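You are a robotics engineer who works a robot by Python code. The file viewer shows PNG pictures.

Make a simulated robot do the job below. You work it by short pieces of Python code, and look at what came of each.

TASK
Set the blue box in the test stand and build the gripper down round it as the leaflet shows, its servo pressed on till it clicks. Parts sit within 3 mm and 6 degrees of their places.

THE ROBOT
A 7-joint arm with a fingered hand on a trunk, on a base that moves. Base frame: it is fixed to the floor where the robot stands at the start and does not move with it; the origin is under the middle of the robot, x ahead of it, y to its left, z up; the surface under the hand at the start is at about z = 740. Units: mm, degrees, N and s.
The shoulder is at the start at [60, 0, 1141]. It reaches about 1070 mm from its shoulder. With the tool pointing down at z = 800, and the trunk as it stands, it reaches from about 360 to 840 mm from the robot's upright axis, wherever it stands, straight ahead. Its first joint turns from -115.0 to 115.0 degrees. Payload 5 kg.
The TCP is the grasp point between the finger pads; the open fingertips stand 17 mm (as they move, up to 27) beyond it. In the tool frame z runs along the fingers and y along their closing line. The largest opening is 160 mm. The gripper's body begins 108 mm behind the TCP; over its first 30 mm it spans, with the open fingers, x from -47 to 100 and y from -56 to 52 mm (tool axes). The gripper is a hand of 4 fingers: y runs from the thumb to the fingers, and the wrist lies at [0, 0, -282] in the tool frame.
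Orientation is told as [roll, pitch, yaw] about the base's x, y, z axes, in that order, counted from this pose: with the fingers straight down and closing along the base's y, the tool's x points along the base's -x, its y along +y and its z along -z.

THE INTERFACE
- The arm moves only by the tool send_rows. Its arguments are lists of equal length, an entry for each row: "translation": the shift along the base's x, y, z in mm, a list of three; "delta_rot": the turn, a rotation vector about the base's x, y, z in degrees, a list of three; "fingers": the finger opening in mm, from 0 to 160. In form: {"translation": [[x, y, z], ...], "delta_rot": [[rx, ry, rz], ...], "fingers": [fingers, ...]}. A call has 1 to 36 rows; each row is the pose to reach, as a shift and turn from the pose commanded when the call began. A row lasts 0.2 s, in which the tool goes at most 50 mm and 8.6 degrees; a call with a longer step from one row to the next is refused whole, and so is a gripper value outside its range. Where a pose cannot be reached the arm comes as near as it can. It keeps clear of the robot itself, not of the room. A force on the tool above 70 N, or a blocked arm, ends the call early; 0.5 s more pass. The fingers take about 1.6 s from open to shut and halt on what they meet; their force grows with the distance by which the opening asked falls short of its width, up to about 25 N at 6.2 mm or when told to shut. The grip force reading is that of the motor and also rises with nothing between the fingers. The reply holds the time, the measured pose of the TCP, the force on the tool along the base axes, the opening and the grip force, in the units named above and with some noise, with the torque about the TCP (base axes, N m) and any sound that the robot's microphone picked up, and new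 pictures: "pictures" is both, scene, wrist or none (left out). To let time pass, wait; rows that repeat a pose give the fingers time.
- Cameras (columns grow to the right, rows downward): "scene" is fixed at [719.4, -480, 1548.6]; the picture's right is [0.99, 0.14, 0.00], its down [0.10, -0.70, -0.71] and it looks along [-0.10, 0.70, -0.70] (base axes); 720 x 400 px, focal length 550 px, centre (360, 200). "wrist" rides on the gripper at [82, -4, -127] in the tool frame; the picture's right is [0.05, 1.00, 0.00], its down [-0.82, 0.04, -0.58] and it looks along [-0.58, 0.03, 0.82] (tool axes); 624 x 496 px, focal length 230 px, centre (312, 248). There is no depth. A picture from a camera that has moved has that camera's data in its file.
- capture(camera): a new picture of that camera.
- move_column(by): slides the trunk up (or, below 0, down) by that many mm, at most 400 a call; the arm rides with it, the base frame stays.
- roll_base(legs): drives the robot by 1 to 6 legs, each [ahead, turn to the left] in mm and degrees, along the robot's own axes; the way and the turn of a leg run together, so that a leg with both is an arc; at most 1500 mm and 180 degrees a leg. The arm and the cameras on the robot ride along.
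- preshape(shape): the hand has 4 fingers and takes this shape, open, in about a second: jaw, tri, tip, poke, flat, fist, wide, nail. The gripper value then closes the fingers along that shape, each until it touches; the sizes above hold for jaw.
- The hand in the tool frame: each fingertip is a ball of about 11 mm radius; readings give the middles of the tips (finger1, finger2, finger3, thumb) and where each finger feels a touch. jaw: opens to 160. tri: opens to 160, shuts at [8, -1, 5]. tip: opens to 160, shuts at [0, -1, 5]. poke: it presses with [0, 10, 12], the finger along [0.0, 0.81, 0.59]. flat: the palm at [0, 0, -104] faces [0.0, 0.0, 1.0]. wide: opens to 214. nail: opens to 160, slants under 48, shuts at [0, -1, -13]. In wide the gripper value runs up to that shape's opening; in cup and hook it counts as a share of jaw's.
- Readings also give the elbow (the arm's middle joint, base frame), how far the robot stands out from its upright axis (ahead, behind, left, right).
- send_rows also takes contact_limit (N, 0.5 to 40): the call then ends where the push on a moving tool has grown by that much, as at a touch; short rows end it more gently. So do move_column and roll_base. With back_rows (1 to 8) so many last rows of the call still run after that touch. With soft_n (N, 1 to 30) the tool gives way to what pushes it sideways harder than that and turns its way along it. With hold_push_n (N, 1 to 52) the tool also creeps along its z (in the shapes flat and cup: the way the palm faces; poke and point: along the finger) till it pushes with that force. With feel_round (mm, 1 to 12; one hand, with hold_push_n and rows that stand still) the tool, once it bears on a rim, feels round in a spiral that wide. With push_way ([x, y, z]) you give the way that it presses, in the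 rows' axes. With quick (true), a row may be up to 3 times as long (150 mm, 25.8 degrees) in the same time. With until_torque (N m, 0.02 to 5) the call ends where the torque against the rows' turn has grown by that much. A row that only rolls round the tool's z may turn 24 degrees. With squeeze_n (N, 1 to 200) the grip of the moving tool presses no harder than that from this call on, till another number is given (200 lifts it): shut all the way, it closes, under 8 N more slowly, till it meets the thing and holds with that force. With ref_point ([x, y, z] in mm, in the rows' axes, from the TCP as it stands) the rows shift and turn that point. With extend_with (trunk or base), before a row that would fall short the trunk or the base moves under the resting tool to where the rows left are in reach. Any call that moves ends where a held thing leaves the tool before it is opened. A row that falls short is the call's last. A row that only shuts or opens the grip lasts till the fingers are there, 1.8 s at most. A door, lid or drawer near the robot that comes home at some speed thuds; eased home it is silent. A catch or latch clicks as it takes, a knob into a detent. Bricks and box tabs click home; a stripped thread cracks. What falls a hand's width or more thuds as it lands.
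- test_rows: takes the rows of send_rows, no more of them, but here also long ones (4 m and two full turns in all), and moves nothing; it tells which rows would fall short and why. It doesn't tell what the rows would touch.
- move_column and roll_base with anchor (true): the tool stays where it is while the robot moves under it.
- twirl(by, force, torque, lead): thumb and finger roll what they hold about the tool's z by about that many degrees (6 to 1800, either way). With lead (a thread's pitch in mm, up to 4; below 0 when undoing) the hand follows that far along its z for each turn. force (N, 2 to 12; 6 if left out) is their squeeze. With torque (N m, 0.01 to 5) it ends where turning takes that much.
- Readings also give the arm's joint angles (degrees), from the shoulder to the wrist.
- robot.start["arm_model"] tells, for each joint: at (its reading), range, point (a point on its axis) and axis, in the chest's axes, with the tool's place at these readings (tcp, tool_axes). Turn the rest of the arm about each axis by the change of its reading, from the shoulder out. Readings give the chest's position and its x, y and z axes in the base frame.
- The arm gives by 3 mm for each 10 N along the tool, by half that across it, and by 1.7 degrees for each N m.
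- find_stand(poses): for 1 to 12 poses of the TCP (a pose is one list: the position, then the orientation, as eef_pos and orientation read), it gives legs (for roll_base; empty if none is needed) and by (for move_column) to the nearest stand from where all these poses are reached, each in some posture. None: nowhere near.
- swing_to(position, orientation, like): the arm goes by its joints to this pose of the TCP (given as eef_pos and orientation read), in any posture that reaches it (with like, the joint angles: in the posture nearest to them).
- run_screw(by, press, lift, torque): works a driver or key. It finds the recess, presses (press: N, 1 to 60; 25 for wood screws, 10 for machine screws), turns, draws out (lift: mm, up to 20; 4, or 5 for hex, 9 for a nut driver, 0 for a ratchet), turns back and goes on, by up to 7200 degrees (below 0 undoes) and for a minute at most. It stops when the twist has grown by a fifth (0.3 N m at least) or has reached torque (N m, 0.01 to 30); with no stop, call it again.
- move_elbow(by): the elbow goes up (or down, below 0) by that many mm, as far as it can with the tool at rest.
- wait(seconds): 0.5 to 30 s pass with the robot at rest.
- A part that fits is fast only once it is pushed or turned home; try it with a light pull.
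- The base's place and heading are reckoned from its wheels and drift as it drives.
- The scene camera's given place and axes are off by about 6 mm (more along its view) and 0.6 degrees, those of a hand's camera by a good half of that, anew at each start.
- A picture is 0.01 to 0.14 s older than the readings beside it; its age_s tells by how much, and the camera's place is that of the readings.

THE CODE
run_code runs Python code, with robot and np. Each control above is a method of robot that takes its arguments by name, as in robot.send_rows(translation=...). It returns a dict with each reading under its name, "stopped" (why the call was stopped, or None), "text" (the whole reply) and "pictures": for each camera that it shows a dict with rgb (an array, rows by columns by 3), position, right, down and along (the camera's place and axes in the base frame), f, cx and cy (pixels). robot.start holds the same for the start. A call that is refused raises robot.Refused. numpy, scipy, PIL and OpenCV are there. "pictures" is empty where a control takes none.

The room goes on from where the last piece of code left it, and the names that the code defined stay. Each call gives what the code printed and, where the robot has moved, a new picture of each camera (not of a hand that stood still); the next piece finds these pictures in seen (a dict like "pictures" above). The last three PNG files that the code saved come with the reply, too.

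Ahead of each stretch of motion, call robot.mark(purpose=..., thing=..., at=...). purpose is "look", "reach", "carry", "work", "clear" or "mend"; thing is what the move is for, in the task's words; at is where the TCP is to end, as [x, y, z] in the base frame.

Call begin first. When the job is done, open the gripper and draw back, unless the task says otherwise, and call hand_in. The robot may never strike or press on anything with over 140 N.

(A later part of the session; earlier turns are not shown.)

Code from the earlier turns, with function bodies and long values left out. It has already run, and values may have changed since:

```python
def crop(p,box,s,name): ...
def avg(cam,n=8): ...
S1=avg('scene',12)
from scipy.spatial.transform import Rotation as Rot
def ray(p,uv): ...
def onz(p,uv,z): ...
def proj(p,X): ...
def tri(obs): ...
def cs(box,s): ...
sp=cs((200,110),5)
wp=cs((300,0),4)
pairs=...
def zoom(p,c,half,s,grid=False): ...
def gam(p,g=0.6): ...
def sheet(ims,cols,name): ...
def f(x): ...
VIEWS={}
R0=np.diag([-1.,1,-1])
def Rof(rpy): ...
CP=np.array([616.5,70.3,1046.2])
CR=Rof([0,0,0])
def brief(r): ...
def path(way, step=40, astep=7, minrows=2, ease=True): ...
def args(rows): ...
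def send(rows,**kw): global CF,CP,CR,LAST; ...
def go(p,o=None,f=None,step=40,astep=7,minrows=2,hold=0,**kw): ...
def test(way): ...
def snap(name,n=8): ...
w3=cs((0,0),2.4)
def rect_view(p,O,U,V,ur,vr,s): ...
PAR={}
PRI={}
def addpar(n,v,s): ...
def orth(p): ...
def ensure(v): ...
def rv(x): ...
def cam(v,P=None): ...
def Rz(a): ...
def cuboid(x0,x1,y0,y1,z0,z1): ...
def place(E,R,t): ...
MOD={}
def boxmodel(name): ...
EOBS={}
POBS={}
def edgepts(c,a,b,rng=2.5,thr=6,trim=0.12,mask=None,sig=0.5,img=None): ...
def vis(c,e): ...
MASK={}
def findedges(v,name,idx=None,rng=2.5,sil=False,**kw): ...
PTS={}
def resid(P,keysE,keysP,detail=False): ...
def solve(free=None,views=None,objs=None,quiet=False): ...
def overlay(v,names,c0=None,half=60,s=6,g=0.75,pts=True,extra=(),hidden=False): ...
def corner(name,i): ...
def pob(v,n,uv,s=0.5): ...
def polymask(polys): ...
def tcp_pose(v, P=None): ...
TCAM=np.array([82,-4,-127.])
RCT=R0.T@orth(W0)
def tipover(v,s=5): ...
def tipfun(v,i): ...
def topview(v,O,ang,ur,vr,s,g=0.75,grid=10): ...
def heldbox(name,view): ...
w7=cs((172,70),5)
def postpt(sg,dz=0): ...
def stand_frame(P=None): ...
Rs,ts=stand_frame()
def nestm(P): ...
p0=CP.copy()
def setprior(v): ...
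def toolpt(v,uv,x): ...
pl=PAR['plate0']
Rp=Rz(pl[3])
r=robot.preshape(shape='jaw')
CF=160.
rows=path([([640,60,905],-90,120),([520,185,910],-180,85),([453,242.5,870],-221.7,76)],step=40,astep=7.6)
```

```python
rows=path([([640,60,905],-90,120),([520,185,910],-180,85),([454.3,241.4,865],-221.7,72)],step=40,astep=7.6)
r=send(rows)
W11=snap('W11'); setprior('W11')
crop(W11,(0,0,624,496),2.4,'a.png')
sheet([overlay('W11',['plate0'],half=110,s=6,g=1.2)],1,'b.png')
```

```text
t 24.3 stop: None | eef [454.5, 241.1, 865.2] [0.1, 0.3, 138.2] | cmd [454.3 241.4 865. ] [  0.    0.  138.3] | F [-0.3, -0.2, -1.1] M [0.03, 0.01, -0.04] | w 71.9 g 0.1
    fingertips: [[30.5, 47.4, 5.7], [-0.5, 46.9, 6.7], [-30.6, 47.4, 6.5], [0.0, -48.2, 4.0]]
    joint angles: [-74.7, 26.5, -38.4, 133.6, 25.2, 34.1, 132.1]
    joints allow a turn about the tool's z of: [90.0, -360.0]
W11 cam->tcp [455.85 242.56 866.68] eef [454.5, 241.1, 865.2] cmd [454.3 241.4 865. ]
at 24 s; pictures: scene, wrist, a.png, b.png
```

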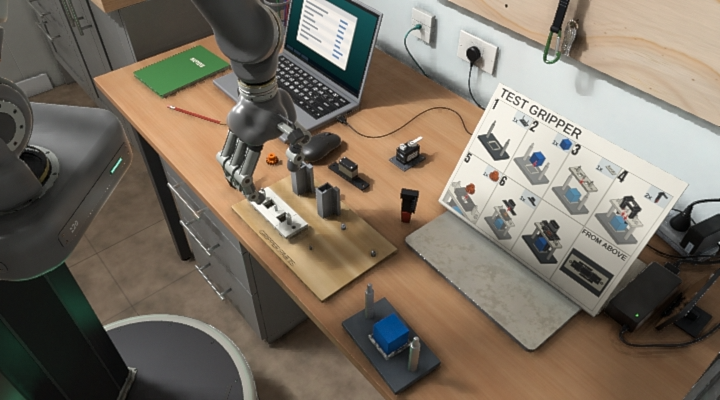

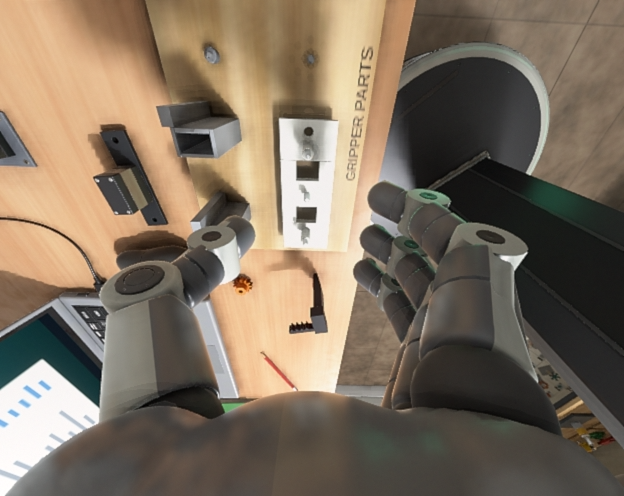

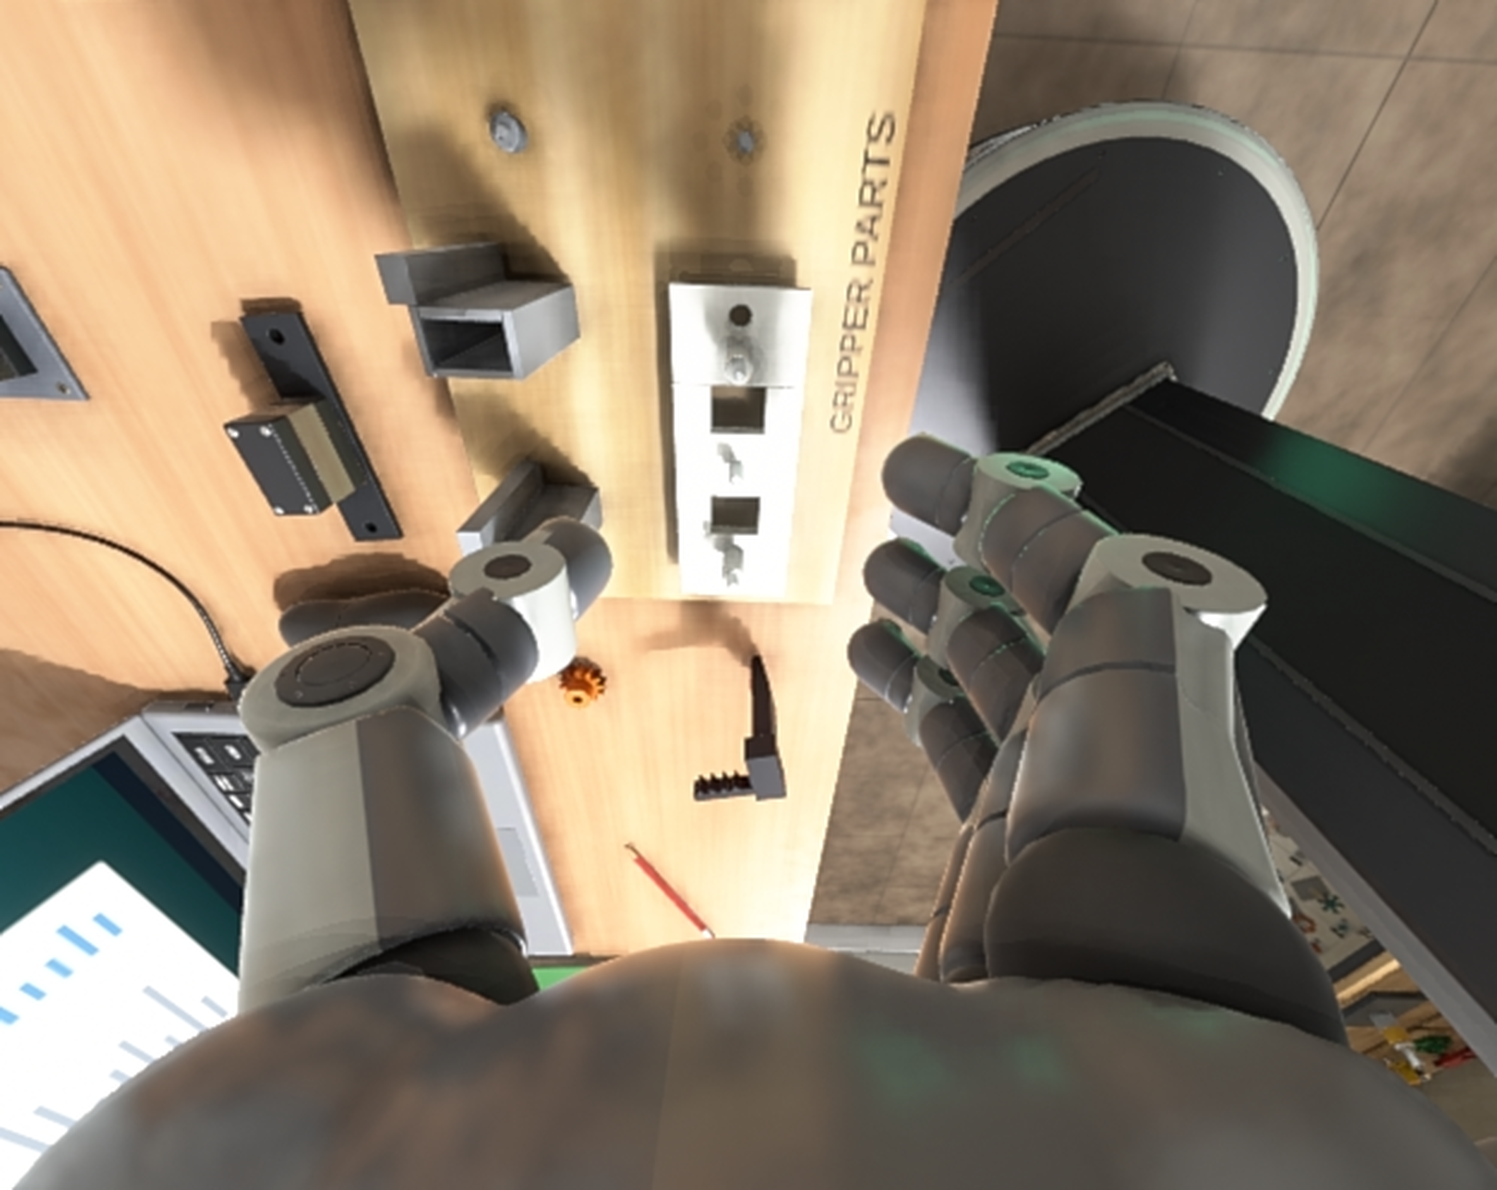

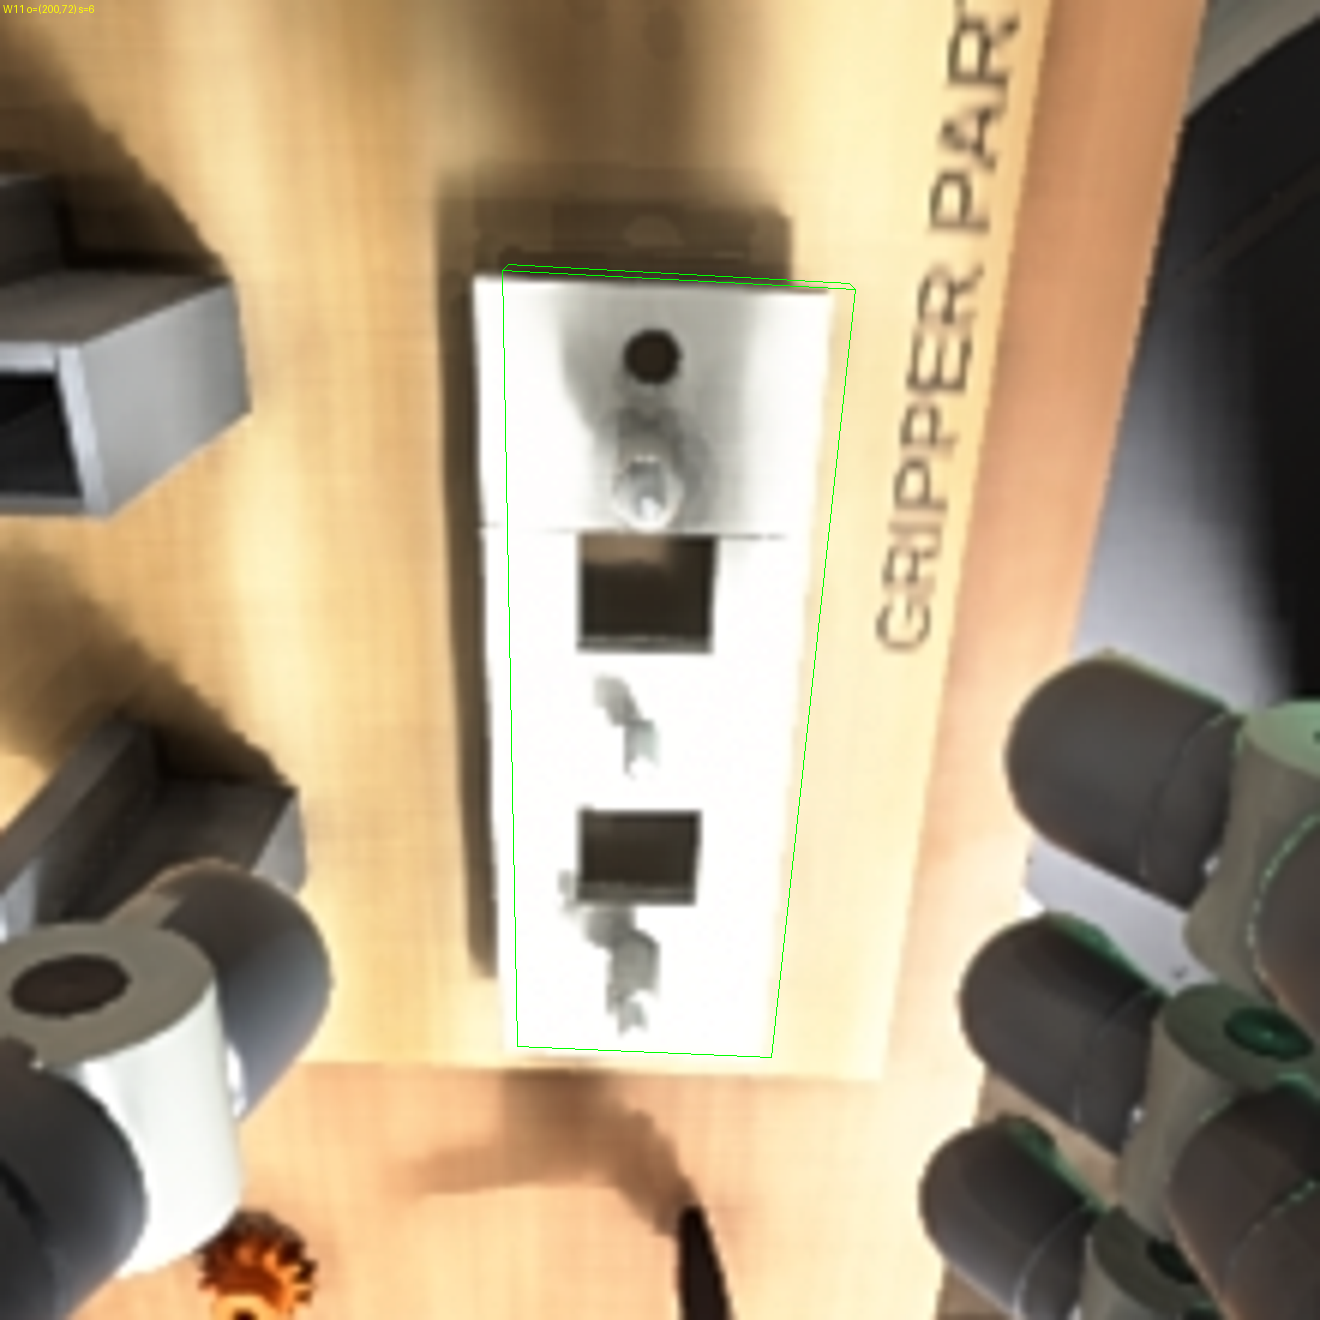

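```python
addpar('pg',[135.5,51,8,24,18,21,58],[5,5,2,2,2,2,1])  # length,width,thick,window centre,window len,window wid,hole
def plate_edges(P):
    L,W,T,wc_,wl,ww,h=P['pg']; E=cuboid(-L/2,L/2,-W/2,W/2,-T,0)
    for sg in(-1,1):
        for a,b,n1,n2 in cuboid(sg*wc_-wl/2,sg*wc_+wl/2,-ww/2,ww/2,-T,0)[:4]: E.append((a,b,n1,-np.array(n2)))
    return E
POSE={}
def worldpose(name): POSE[name]=lambda P:(Rz(P[name][3]),P[name][:3])
def heldpose(name,view):
    def f(P):
        Rt,t=tcp_pose(view,P); return Rt@R0@rv(P[name][3:6]), t+Rt@P[name][:3]
    POSE[name]=f
def loc(name,fn): 
    def f(P):
        R,t=POSE[name](P); return t+R@np.array(fn(P),float)
    return f
def mkplate(name):
    MOD[name]=lambda P: place(plate_edges(P),*POSE[name](P))
    PTS[name+'.hm']=loc(name,lambda P:[-P['pg'][6],0,0]); PTS[name+'.hp']=loc(name,lambda P:[P['pg'][6],0,0])
for k in list(POBS):
    if k[1].startswith('plate0'): del POBS[k]
addpar('plate0',pl[:4]+[2,2.5,0,0],[20,20,20,10]); worldpose('plate0'); mkplate('plate0')
w11=cs((200,72),6)
pob('W11','plate0.hp',w11(652,356),0.3)
for i,uv in [(2,(474,279)),(1,(833,292))]: pob('W11',f'plate0.{i}',w11(*uv),0.5)
for n,a in [('plate0.1','plate c1'),('plate0.2','plate c2')]: pob('S',n,pairs[a][0],1); pob('W1',n,pairs[a][1],1)
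pob('W1','plate0.3',wp(716,342),1); pob('W1','plate0.0',wp(652,212),1); pob('W2','plate0.1',w3(955,120),1); pob('W2','plate0.2',w3(1000,197),1)
pob('W1','plate0.hm',wp(658,300),.5); pob('W1','plate0.hp',wp(382,556),.5); pob('W2','plate0.hp',w3(994,145),.5); pob('S','plate0.hp',sp(468,583),.5)
# more stand views
MASK['W10']=polymask([[(270,215),(340,215),(340,280),(270,280)]])
findedges('W10','stand',idx=[0,2,3],rng=2.5)
pob('W10','posts.1',(242+485/7,110+177/7),0.3); pob('W8','posts.1',(192+596/5,90+408/5),0.3); pob('W9','posts.1',(242+498/7,150+218/7),0.3)
MASK['W9']=MASK['W8']=polymask([[(230,215),(275,190),(335,190),(335,170),(420,170),(420,300),(230,300)]]); findedges('W9','stand',idx=[0,2,3],rng=2.5)
for k in [k for k in EOBS if k[1] in('hb7','hb8')]: del EOBS[k]
for n in('hb7','hb8'): del PAR[n]
solve(quiet=True)
for it in range(2):
    for v in('S_W3','W1','W2','W11'): findedges(v,'plate0',idx=[0,1,2,3]+list(range(12,20)),rng=2,thr=15)
    c=cam('W11'); findedges('W11','board',idx=[0,2,3],rng=2.5) if it else None
    solve(quiet=it==0)
sheet([overlay(v,['plate0'],half=h,s=s,g=1.3) for v,h,s in[('S_W3',50,7),('W1',70,5),('W2',70,5),('W11',87,4)]],2,'a.png')
```

```text
he [ 3.45 -1.18 -2.89  0.35 -0.27  0.17] +- [0.39 0.41 0.8  0.08 0.09 0.1 ]
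fw [0.] +- [0.]
stand [700.75  -0.85 752.76 -47.25 148.95  89.25  11.61] +- [0.43 0.41 0.99 0.13 0.36 0.27 0.77]
box0 [878.68 108.8  788.73  19.31  40.19  39.21  40.8 ] +- [0.55 0.48 0.96 0.26 0.18 0.2  0.54]
board [522.99 229.97 748.5  -41.42 299.14 179.76   8.  ] +- [0.52 0.6  1.26 0.13 0.79 0.69 3.  ]
v_S [-3.83  6.35 -7.06  0.06 -0.21 -0.22] +- [2.06 2.3  2.4  0.17 0.12 0.12]
v_W1 [ 0.58  0.76 -0.08  0.03 -0.04  0.  ] +- [0.85 0.85 0.51 0.08 0.08 0.07]
v_W3 [ 0.6  -0.64 -0.12 -0.09  0.07  0.14] +- [0.47 0.45 0.39 0.08 0.08 0.07]
v_W2 [-0.85 -0.44  0.8   0.06  0.07  0.01] +- [0.67 0.65 0.52 0.09 0.09 0.07]
v_W4 [ 0.2   0.17 -0.62 -0.04  0.05 -0.  ] +- [0.43 0.43 0.42 0.09 0.09 0.07]
v_W5 [-0.14  0.28 -0.53  0.05 -0.03 -0.03] +- [0.42 0.43 0.39 0.09 0.09 0.08]
v_W6 [-0.16  0.28 -0.77  0.    0.    0.  ] +- [0.6  0.6  0.6  0.12 0.12 0.12]
v_W7 [ 0.62  0.63 -0.33 -0.04 -0.02 -0.  ] +- [0.36 0.36 0.41 0.09 0.09 0.1 ]
posts [58.07 87.31 -0.39 -0.01] +- [0.24 0.55 0.22 0.16]
v_W8 [-0.33  0.51  0.82  0.07  0.01 -0.02] +- [0.33 0.32 0.37 0.08 0.09 0.1 ]
v_W9 [-0.2   1.13  0.58  0.09  0.04 -0.05] +- [0.33 0.32 0.36 0.08 0.09 0.1 ]
v_W10 [-1.53  0.21 -0.09 -0.01 -0.09 -0.04] +- [0.39 0.39 0.48 0.09 0.09 0.1 ]
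plate0 [451.17 246.54 767.18 -41.32] +- [0.57 0.64 1.15 0.14]
v_W11 [-1.07 -1.63 -1.09 -0.07 -0.02  0.02] +- [0.56 0.54 0.47 0.11 0.1  0.09]
pg [136.68  52.61   8.    23.8   18.84  21.41  58.51] +- [0.4  0.21 2.   0.08 0.12 0.13 0.27]
cost 474.05660334602356 bad: [(('S', 'box0', 7), np.float64(0.8)), (('W2', 'stand', 2), np.float64(0.45)), (('W3', 'stand', 7), np.float64(-0.48)), (('S_W3', 'plate0', 17), np.float64(-0.46)), (('S_W3', 'plate0', 18), np.float64(1.42)), (('W1', 'plate0', 0), np.float64(0.54)), (('W1', 'plate0', 18), np.float64(-0.52)), (('W11', 'plate0', 3), np.float64(1.63)), (('W4', 'tip.W43'), array([0.07, 2.84])), (('W3', 'tip.W33'), array([-0.5 ,  2.64])), (('W3', 'posts.1'), array([0.78, 1.01])), (('W1', 'plate0.0'), array([ 0.04, -1.29])), (('W2', 'plate0.1'), array([-0.96, -0.17])), (('W2', 'plate0.2'), array([1.18, 1.05]))]
at 24 s; pictures: a.png
```

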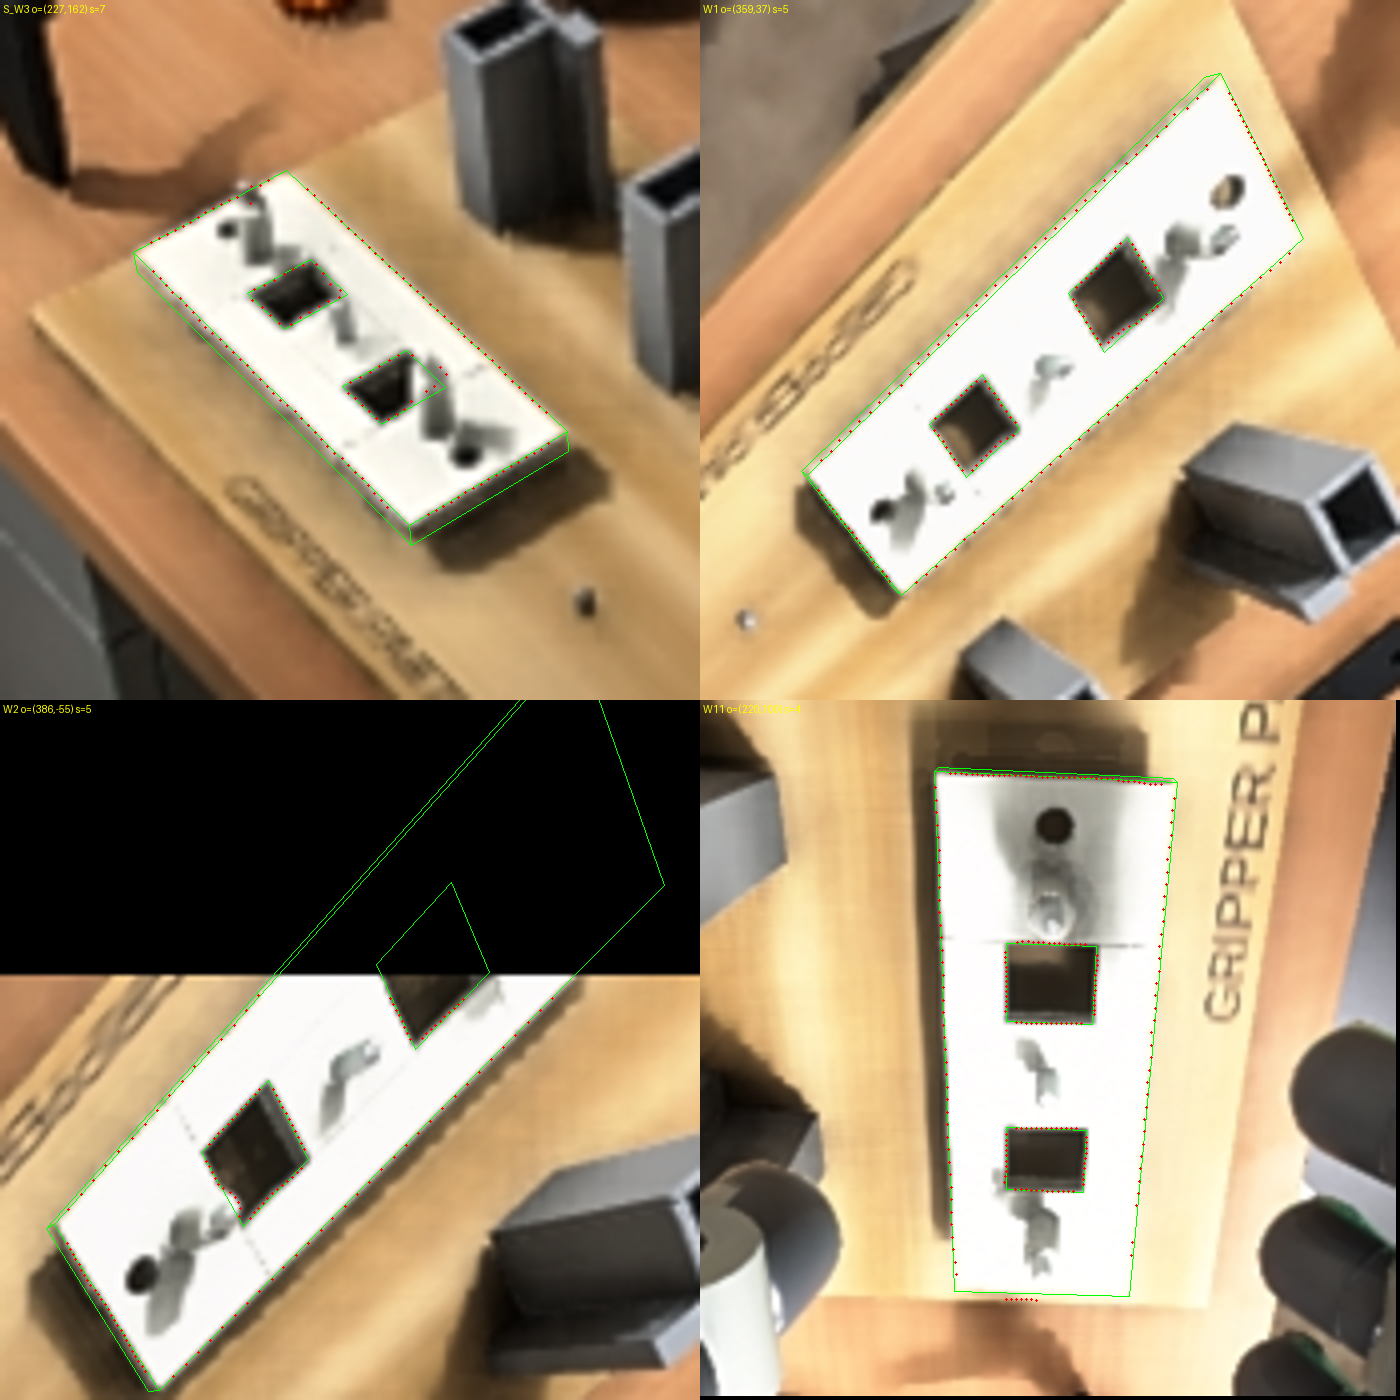

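```python
for k in [('W11','plate0',3),('S_W3','plate0',18),('S_W3','plate0',17),('S','box0',7)]: EOBS.pop(k,None)
solve(quiet=True); pl=PAR['plate0']; Rp=Rz(pl[3]); print(pl)
c=cam('W11')
X,e=tri([(cam('S'),sp(620,390)),(cam('W2'),w3(1112,258)),(c,w3(468,343))]); print(X,e); zh=X[2]
for uv in [(413,308),(510,311),(525,378),(426,377),(376,255),(405,255),(388,305),(457,533),(480,533)]:
    print(uv,Rp.T@(onz(c,w3(*uv),zh)-pl[:3]))
for uv in [(572,281),(580,336),(598,487),(541,482),(532,457)]:
    print(uv,Rp.T@(onz(c,w3(*uv),748.5)-pl[:3]))
```

```text
[451.   246.7  766.75 -41.33]
[544.55 268.74 820.67] [array([ 0.22, -0.23]), array([-0.42,  0.23]), array([0.91, 0.72])]
(413, 308) [64.76 92.04 53.92]
(510, 311) [65.05 64.89 53.92]
(525, 378) [46.96 64.14 53.92]
(426, 377) [46.09 93.86 53.92]
(376, 255) [77.27 98.05 53.92]
(405, 255) [77.57 90.26 53.92]
(388, 305) [65.25 98.83 53.92]
(457, 533) [-7.17 98.47 53.92]
(480, 533) [-6.86 90.29 53.92]
(572, 281) [ 65.83  66.18 -18.25]
(580, 336) [ 46.19  65.74 -18.25]
(598, 487) [-20.14  66.13 -18.25]
(541, 482) [-18.63  92.9  -18.25]
(532, 457) [ -6.37  94.89 -18.25]
at 24 s; pictures: none, as the robot has not moved
```

```python
g=pl[:3]+Rp@np.array([5,0,0]); g[2]=pl[2]-4+5.2
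robot.mark(purpose="reach",thing="white plate",at=g.tolist())
ori=[1.5,0,pl[3]-180]
rows=path([(g+[0,0,60],ori,66),(g+[0,0,22],ori,65)],step=25)
r=send(rows)
W12=snap('W12'); setprior('W12')
findedges('W12','plate0',idx=[0,1,2]+list(range(12,20)),rng=2.5,thr=15)
solve(free=['v_W12'],views=['W12'])
sheet([overlay('W12',['plate0'],c0=(300,200),half=150,s=4,g=1.1)],1,'a.png')
```

```text
t 25.8 stop: None | eef [454.2, 244.7, 789.4] [1.4, 0.3, 138.5] | cmd [454.75 243.4  789.95] [  1.5    0.   138.67] | F [-0.4, -0.2, 0.6] M [-0.02, 0.02, 0.01] | w 65.7 g 0.1
    fingertips: [[29.9, 44.6, 5.6], [0.1, 44.4, 6.3], [-30.5, 43.4, 5.3], [-0.3, -45.5, 4.2]]
    joint angles: [-65.0, 37.2, -26.9, 131.2, 38.4, 25.7, 124.9]
    joints allow a turn about the tool's z of: [80.0, -360.0]
W12 cam->tcp [455.38 244.88 790.21] eef [454.2, 244.7, 789.4] cmd [454.75 243.4  789.95]
v_W12 [-0.67 -1.69 -0.36 -0.1   0.02 -0.08] +- [0.28 0.29 0.29 0.1  0.1  0.08]
cost 74.24835929283734 bad: [(('W12', 'plate0', 2), np.float64(-0.55))]
at 26 s; pictures: scene, wrist, a.png
```

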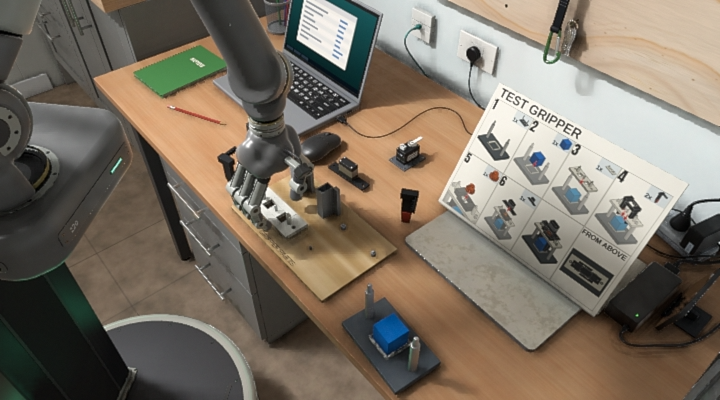

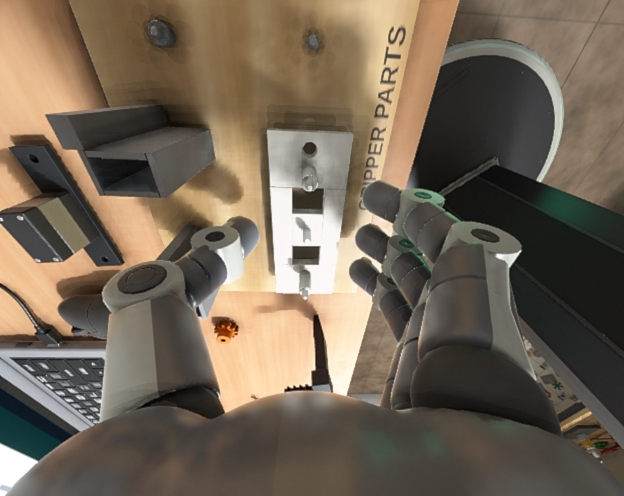

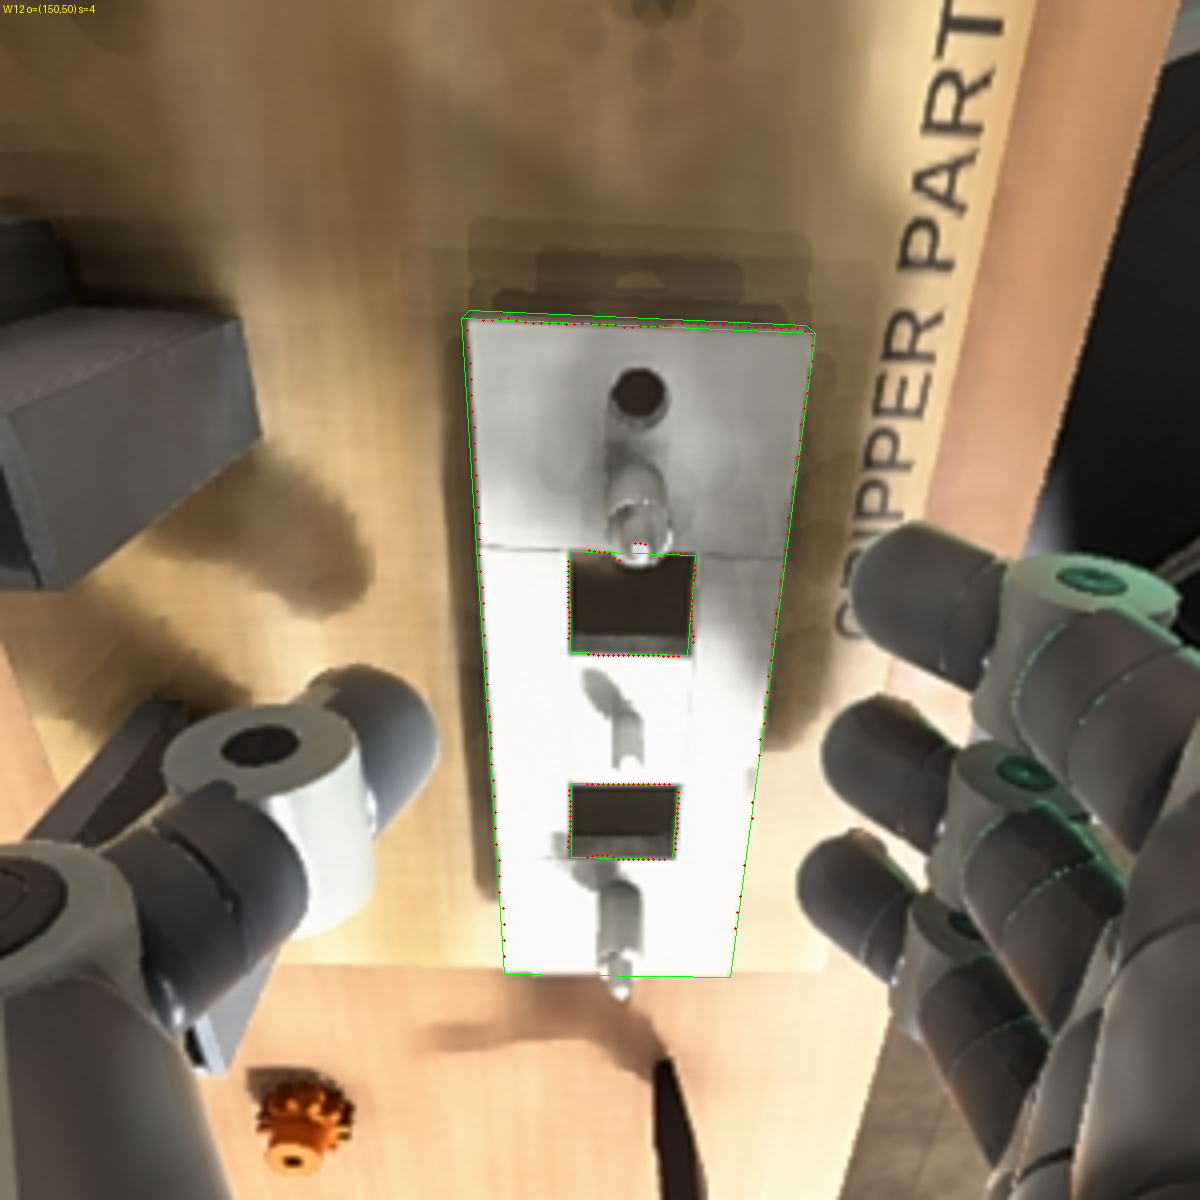

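```python
r=go(g,ori,62,step=10,contact_limit=6)
W13=snap('W13'); setprior('W13')
if r['stopped'] is None:
    r=send([(CP.copy(),CR,0.)],squeeze_n=16)
W14=snap('W14'); setprior('W14')
sheet([overlay(v,['plate0'],c0=(310,225),half=110,s=4,g=1.1) for v in('W13','W14')],2,'a.png')
```

```text
t 27.1 stop: None | eef [454.3, 243.8, 768.0] [1.4, 0.3, 138.5] | cmd [454.75 243.4  767.95] [  1.5    0.   138.67] | F [-1.1, -0.5, 0.4] M [0.03, 0.03, -0.01] | w 62.4 g 0.1
    fingertips: [[30.2, 41.7, 7.4], [-0.3, 42.0, 5.8], [-30.0, 41.8, 5.3], [0.1, -43.2, 4.1]]
    touch: [-, -, -, [-8.4, -49.0, 18.1]]
    joint angles: [-61.8, 40.0, -23.3, 130.5, 42.2, 22.5, 122.8]
    joints allow a turn about the tool's z of: [80.0, -360.0]
W13 cam->tcp [456.28 242.68 768.31] eef [454.3, 243.8, 768.0] cmd [454.75 243.4  767.95]
t 28.5 stop: None | eef [454.2, 243.8, 767.9] [1.3, 0.3, 138.5] | cmd [454.75 243.4  767.95] [  1.5    0.   138.67] | F [0.4, -0.6, -0.4] M [0.02, 0.0, 0.0] | w 47.3 g 16.1
    mean force: [0.26, 0.23, 0.35]
    fingertips: [[29.6, 34.0, 6.0], [0.1, 34.5, 6.1], [-30.0, 33.6, 6.1], [-0.5, -36.1, 3.9]]
    touch: [[29.8, 25.1, 5.9], [0.2, 26.2, 6.1], [-30.1, 26.2, 5.5], [-0.7, -27.0, 4.4]]
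    joint angles: [-61.8, 39.9, -23.2, 130.5, 42.2, 22.4, 122.7]
    joints allow a turn about the tool's z of: [80.0, -360.0]
W14 cam->tcp [456.33 242.94 768.1 ] eef [454.2, 243.8, 767.9] cmd [454.75 243.4  767.95]
at 29 s; pictures: scene, wrist, a.png
```

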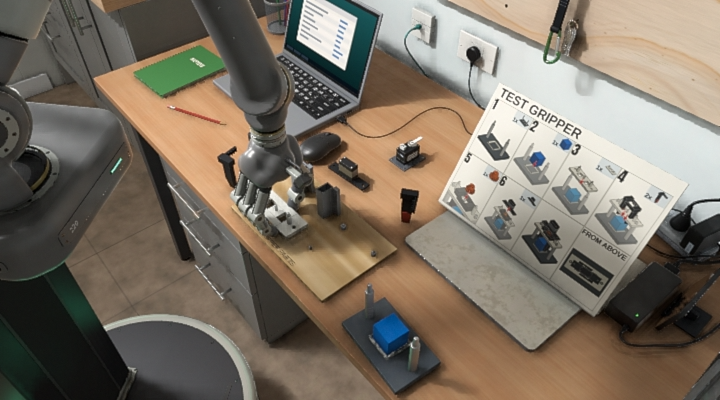

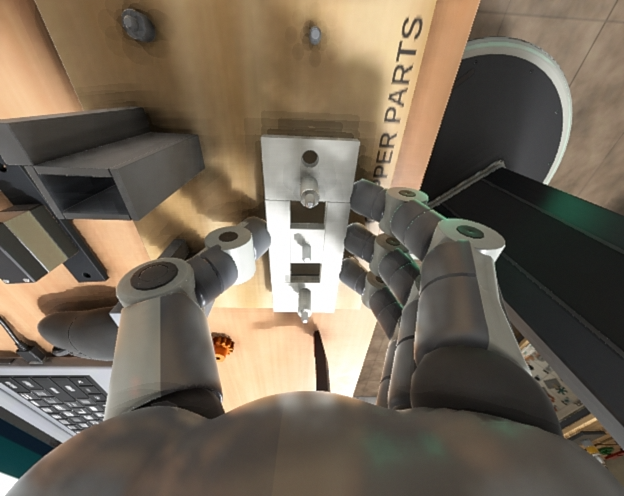

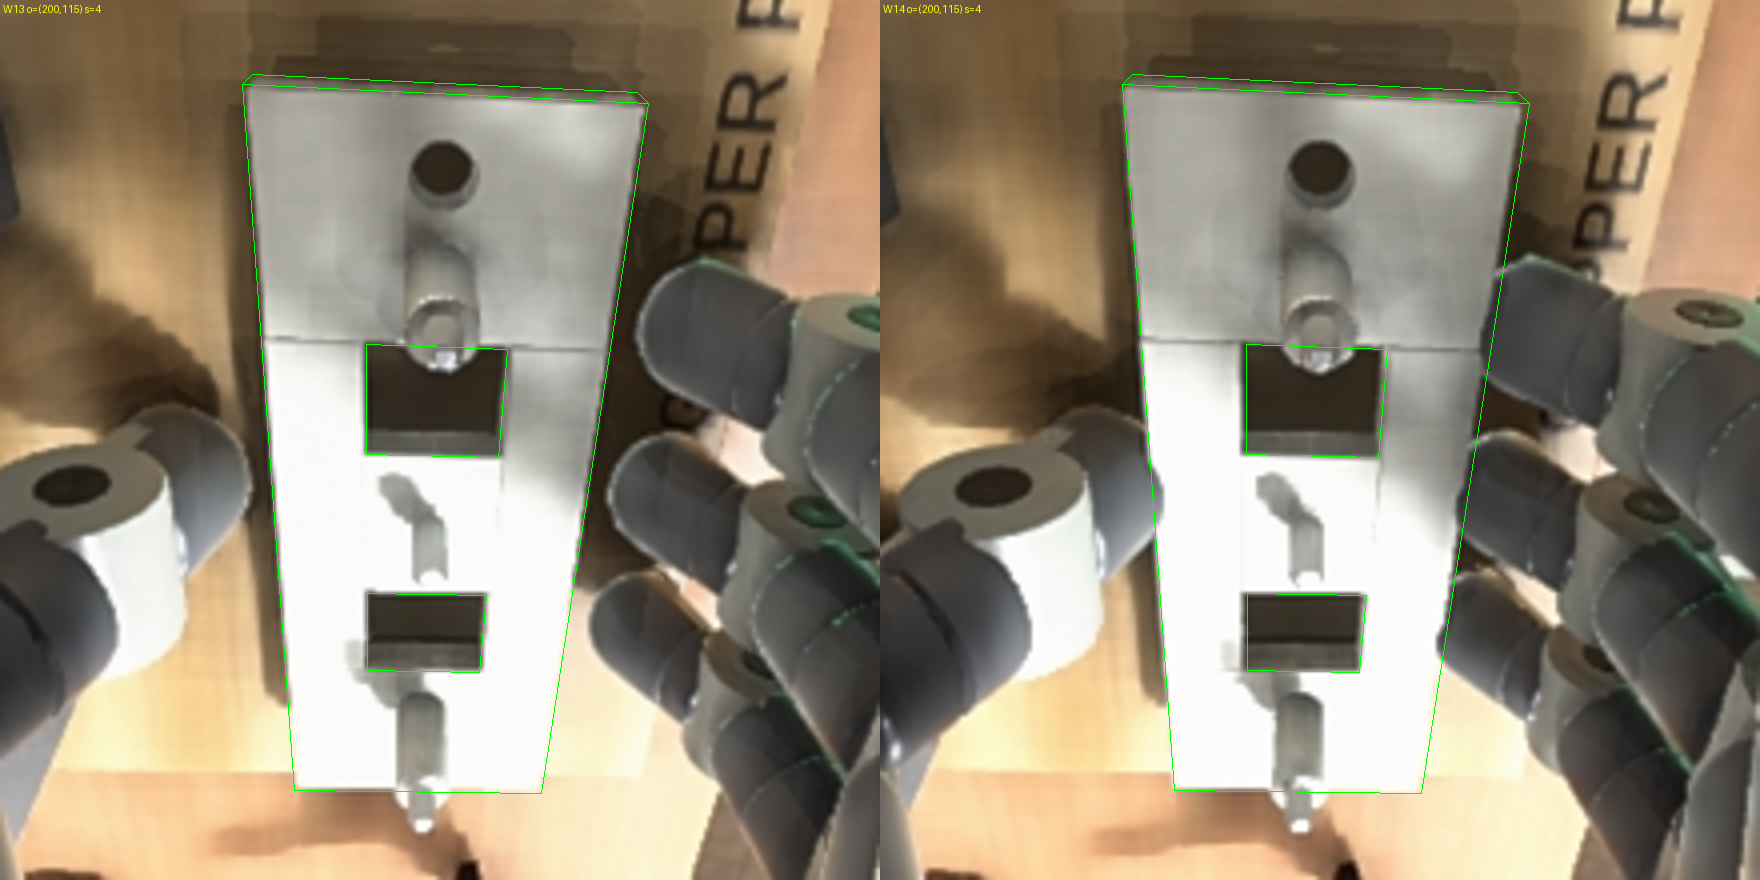

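```python
Rs,ts=stand_frame(); sa=PAR['stand'][3]
oriS=[1.5,0,sa-180]
gs=ts+Rs@np.array([5,0,0]); 
robot.mark(purpose="carry",thing="white plate",at=[gs[0],gs[1],832])
p0=CP.copy()
rows=path([(p0+[0,0,12],ori,0)],step=6,ease=False)
CPs=CP; CP=rows[-1][0]; rows+=path([(p0+[0,0,80],ori,0),(p0+[25,-25,115],ori,0),([620,80,890],[1.5,0,-225],0),([gs[0]-15,gs[1]+15,880],oriS,0),([gs[0],gs[1],862],oriS,0)],step=32); CP=CPs
r=send(rows)
W15=snap('W15'); setprior('W15')
addpar('hp15',[-5,-0.3,1.3,-1.5,0,0],[3,3,3,4,4,4]); heldpose('hp15','W15'); mkplate('hp15')
sheet([overlay('W15',['hp15','stand'],c0=(310,215),half=130,s=5,g=1.1,extra=[PTS['posts.1'](PAR),PTS['posts.2'](PAR)])],1,'a.png')
```

```text
t 32.5 stop: None | eef [703.7, -2.6, 862.0] [1.4, 0.1, 132.7] | cmd [703.82  -4.22 862.  ] [  1.5    0.   132.75] | F [-0.1, 0.3, -0.1] M [0.03, -0.01, 0.03] | w 47.3 g 15.6
    fingertips: [[29.6, 34.0, 6.0], [0.1, 34.5, 6.1], [-30.0, 33.6, 6.1], [-0.5, -36.1, 3.9]]
    touch: [[29.6, 25.2, 5.3], [0.2, 24.7, 5.5], [-30.4, 24.8, 6.5], [-0.5, -27.0, 4.7]]
    joint angles: [-29.2, 44.3, -38.0, 103.2, 21.0, 53.5, 96.7]
    joints allow a turn about the tool's z of: [130.0, -330.0]
W15 cam->tcp [704.32  -3.82 860.69] eef [703.7, -2.6, 862.0] cmd [703.82  -4.22 862.  ]
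at 33 s; pictures: scene, wrist, a.png
```

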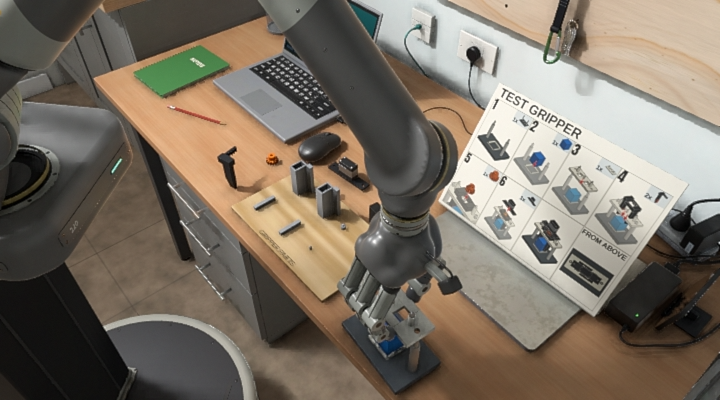

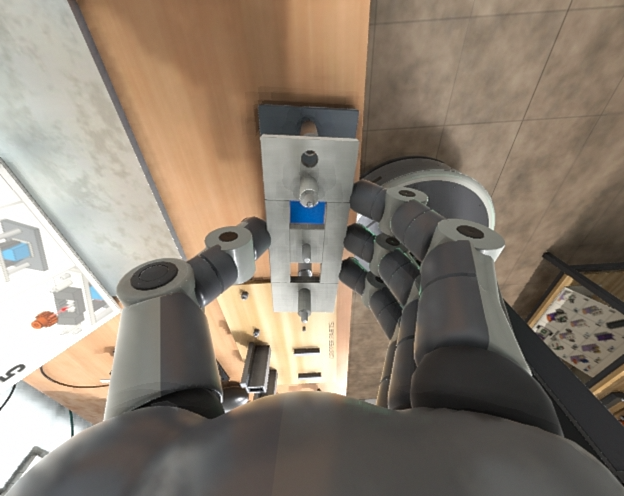

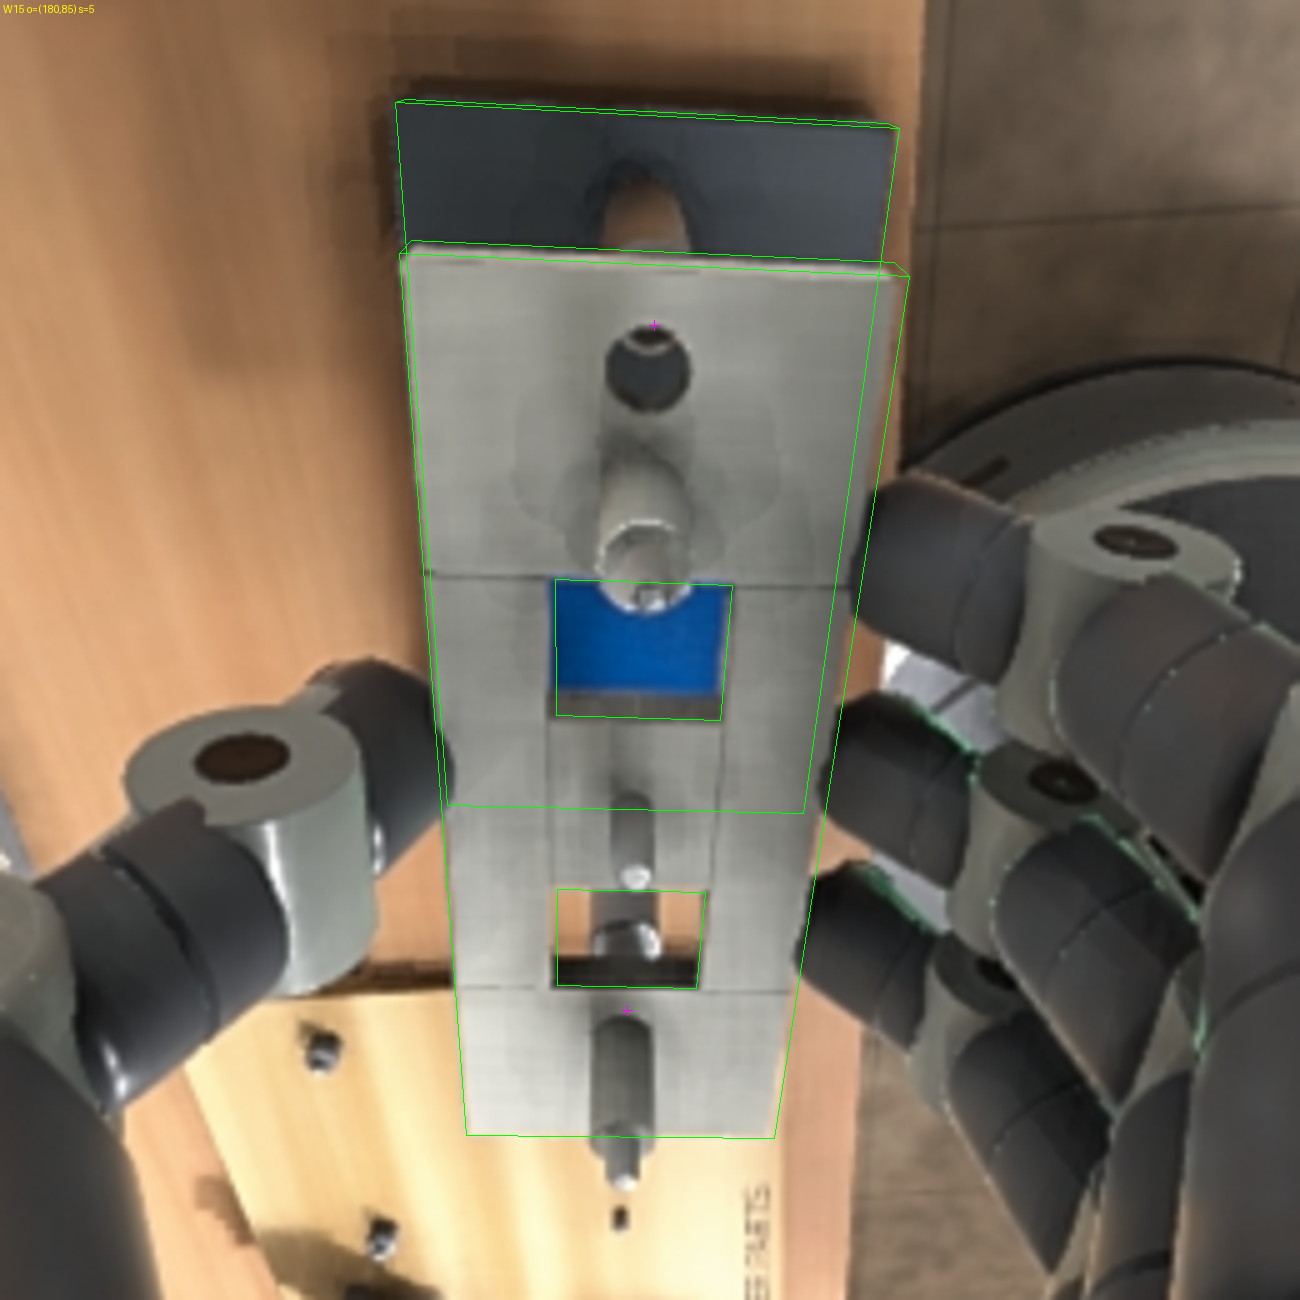

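```python
w15=cs((180,85),5)
MASK['W15']=polymask([[(255,136),(365,136),(365,330),(255,330)]])
findedges('W15','stand',idx=[0,1,2],rng=2,thr=4,trim=0.02)
print([(k,len(v)) for k,v in EOBS.items() if k[0]=='W15'])
MASK['W15']=polymask([[(240,212),(275,212),(275,260),(240,260)],[(345,175),(380,175),(380,295),(335,295)],[(298,190),(320,190),(320,210),(298,210)],[(296,305),(314,305),(314,325),(296,325)]])
pob('W15','hp15.hp',w15(648,368),0.3)
PRI['pg']=(PRI['pg'][0],PRI['pg'][1])
PAR['hp15'][0]=-5
PRI['hp15']=(np.array([-5,-0.5,1.3,-1.5,0,0]),np.array([2,2,1,1.5,1,2]))
print(proj(cam('W15'),PTS['hp15.hp'](PAR)),proj(cam('W15'),PTS['hp15.hm'](PAR)),w15(648,368))
```

```text
[(('W15', 'stand', 0), 7), (('W15', 'stand', 1), 30), (('W15', 'stand', 2), 8)]
[304.61 304.62] [310.64 157.81] (309.6, 158.6)
at 33 s; pictures: none, as the robot has not moved
```

```python
del POBS[('W15','hp15.hp')]; pob('W15','hp15.hm',w15(648,368),0.3)
findedges('W15','hp15',idx=[0,1,2,3]+list(range(12,20)),rng=2,thr=6)
findedges('W12','plate0',idx=[0,1,2]+list(range(12,20)),rng=2,thr=15)
pob('W12','plate0.hp',(150+638/4,50+398/4),0.3)
findedges('W13','plate0',idx=[0,1,2]+list(range(12,20)),rng=2,thr=15); pob('W13','plate0.hp',(200+444/4,115+175/4),0.3)
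addpar('sh',[70],[5])
def shpt(sg):
    def f(P):
        Rs,ts=stand_frame(P); return ts+Rs@np.array([sg*P['posts'][0],0,P['sh'][0]])
    return f
PTS['posts.s1']=shpt(-1); PTS['posts.s2']=shpt(1)
pob('W9','posts.s1',(242+498/7,150+105/7),0.6); pob('W8','posts.s1',(192+602/5,90+342/5),0.6); pob('W7','posts.s2',w7(678,1040),0.5); pob('W15','posts.s1',w15(627,942),0.6)
solve()
def rel(name):
    R,t=POSE[name](PAR); Rs,ts=stand_frame(); return Rs.T@(t-ts), Rot.from_matrix(Rs.T@R).as_euler('xyz',degrees=True)
print(rel('hp15')); Rs,ts=stand_frame()
for n in('hm','hp'): print(n,Rs.T@(PTS['hp15.'+n](PAR)-ts))
sheet([overlay('W15',['hp15','stand'],c0=(310,215),half=115,s=6,g=1.0,extra=[PTS['posts.'+k](PAR) for k in('1','2','s1','s2')])],1,'a.png')
```

```text
he [ 3.56 -1.58 -2.29  0.29 -0.25  0.19] +- [0.32 0.38 0.59 0.08 0.08 0.09]
fw [0.] +- [0.]
stand [701.08  -1.01 751.67 -47.26 149.27  89.58  11.57] +- [0.3  0.3  0.78 0.11 0.32 0.24 0.77]
box0 [879.12 108.93 788.07  19.3   40.14  39.34  40.36] +- [0.44 0.41 0.8  0.25 0.18 0.2  0.57]
board [522.81 230.42 747.02 -41.41 300.04 180.23   8.  ] +- [0.37 0.45 0.97 0.11 0.69 0.66 3.  ]
v_S [-3.46  5.14 -7.45  0.1  -0.25 -0.15] +- [1.94 2.15 2.3  0.17 0.11 0.1 ]
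v_W1 [-0.24  0.28  0.29  0.02 -0.04  0.05] +- [0.75 0.78 0.49 0.08 0.08 0.07]
v_W3 [ 0.57 -0.55  0.1  -0.09  0.07  0.15] +- [0.47 0.44 0.39 0.08 0.08 0.07]
v_W2 [-1.06 -0.74  1.14  0.05  0.1   0.03] +- [0.65 0.62 0.48 0.08 0.09 0.07]
v_W4 [ 0.37  0.29 -0.61 -0.03  0.04  0.  ] +- [0.42 0.42 0.41 0.09 0.09 0.07]
v_W5 [ 0.06  0.35 -0.55  0.08 -0.05 -0.03] +- [0.41 0.42 0.39 0.09 0.09 0.08]
v_W6 [-0.16  0.28 -0.77  0.    0.    0.  ] +- [0.6  0.6  0.6  0.12 0.12 0.12]
v_W7 [ 0.54  0.64 -0.16 -0.04 -0.01 -0.01] +- [0.36 0.35 0.4  0.09 0.09 0.09]
posts [58.33 87.76 -0.41 -0.05] +- [0.22 0.52 0.21 0.15]
v_W8 [-0.4   0.46  0.95  0.06  0.01 -0.02] +- [0.33 0.31 0.36 0.08 0.08 0.1 ]
v_W9 [-0.24  1.1   0.69  0.08  0.03 -0.05] +- [0.32 0.3  0.34 0.08 0.08 0.1 ]
v_W10 [-1.63  0.23  0.06 -0.02 -0.08 -0.04] +- [0.39 0.38 0.48 0.09 0.09 0.1 ]
plate0 [450.67 247.19 765.16 -41.29] +- [0.41 0.44 0.74 0.12]
v_W11 [-0.93 -1.4  -1.28 -0.02 -0.02  0.04] +- [0.43 0.43 0.4  0.1  0.09 0.08]
pg [137.28  52.47   8.    23.89  19.16  21.89  58.53] +- [0.33 0.16 2.   0.07 0.08 0.08 0.18]
v_W12 [-0.48 -1.32 -0.62 -0.07 -0.03 -0.01] +- [0.4  0.4  0.39 0.11 0.11 0.09]
v_W13 [-0.79  0.74  0.18  0.02 -0.03 -0.  ] +- [0.39 0.39 0.39 0.11 0.11 0.08]
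v_W14 [-1.08  0.69 -0.12  0.    0.    0.  ] +- [0.6  0.6  0.6  0.12 0.12 0.12]
v_W15 [-0.97  0.08 -0.04 -0.02  0.05 -0.01] +- [0.48 0.47 0.43 0.1  0.1  0.11]
hp15 [-4.32 -0.25  0.28 -1.31  1.11  0.17] +- [0.35 0.24 0.62 0.48 0.19 0.13]
sh [68.61] +- [0.65]
cost 668.3537621562018 bad: [(('W3', 'stand', 7), np.float64(-0.47)), (('S_W3', 'plate0', 13), np.float64(-0.53)), (('W1', 'plate0', 0), np.float64(0.7)), (('W1', 'plate0', 18), np.float64(-0.66)), (('W15', 'hp15', 0), np.float64(-1.19)), (('W15', 'hp15', 14), np.float64(-1.54)), (('W15', 'hp15', 18), np.float64(0.63)), (('W4', 'tip.W43'), array([-0.44,  3.21])), (('W3', 'tip.W33'), array([-1.13,  3.02])), (('W2', 'posts.2'), array([-0.57,  0.85])), (('W3', 'posts.1'), array([0.65, 0.96])), (('W1', 'plate0.3'), array([ 0.73, -0.8 ])), (('W1', 'plate0.0'), array([ 0.15, -1.14])), (('W2', 'plate0.1'), array([-0.9 , -0.05])), (('W2', 'plate0.2'), array([1.11, 0.94])), (('S', 'plate0.hp'), array([0.24, 0.8 ])), (('W15', 'hp15.hm'), array([ 0.48, -1.01])), (('W8', 'posts.s1'), array([-1.02,  0.62]))]
(array([ -0.17,   0.22, 108.56]), array([   0.1 ,    1.3 , -179.94]))
hm [ 58.34   0.27 109.89]
hp [-58.69   0.16 107.24]
at 33 s; pictures: a.png
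```

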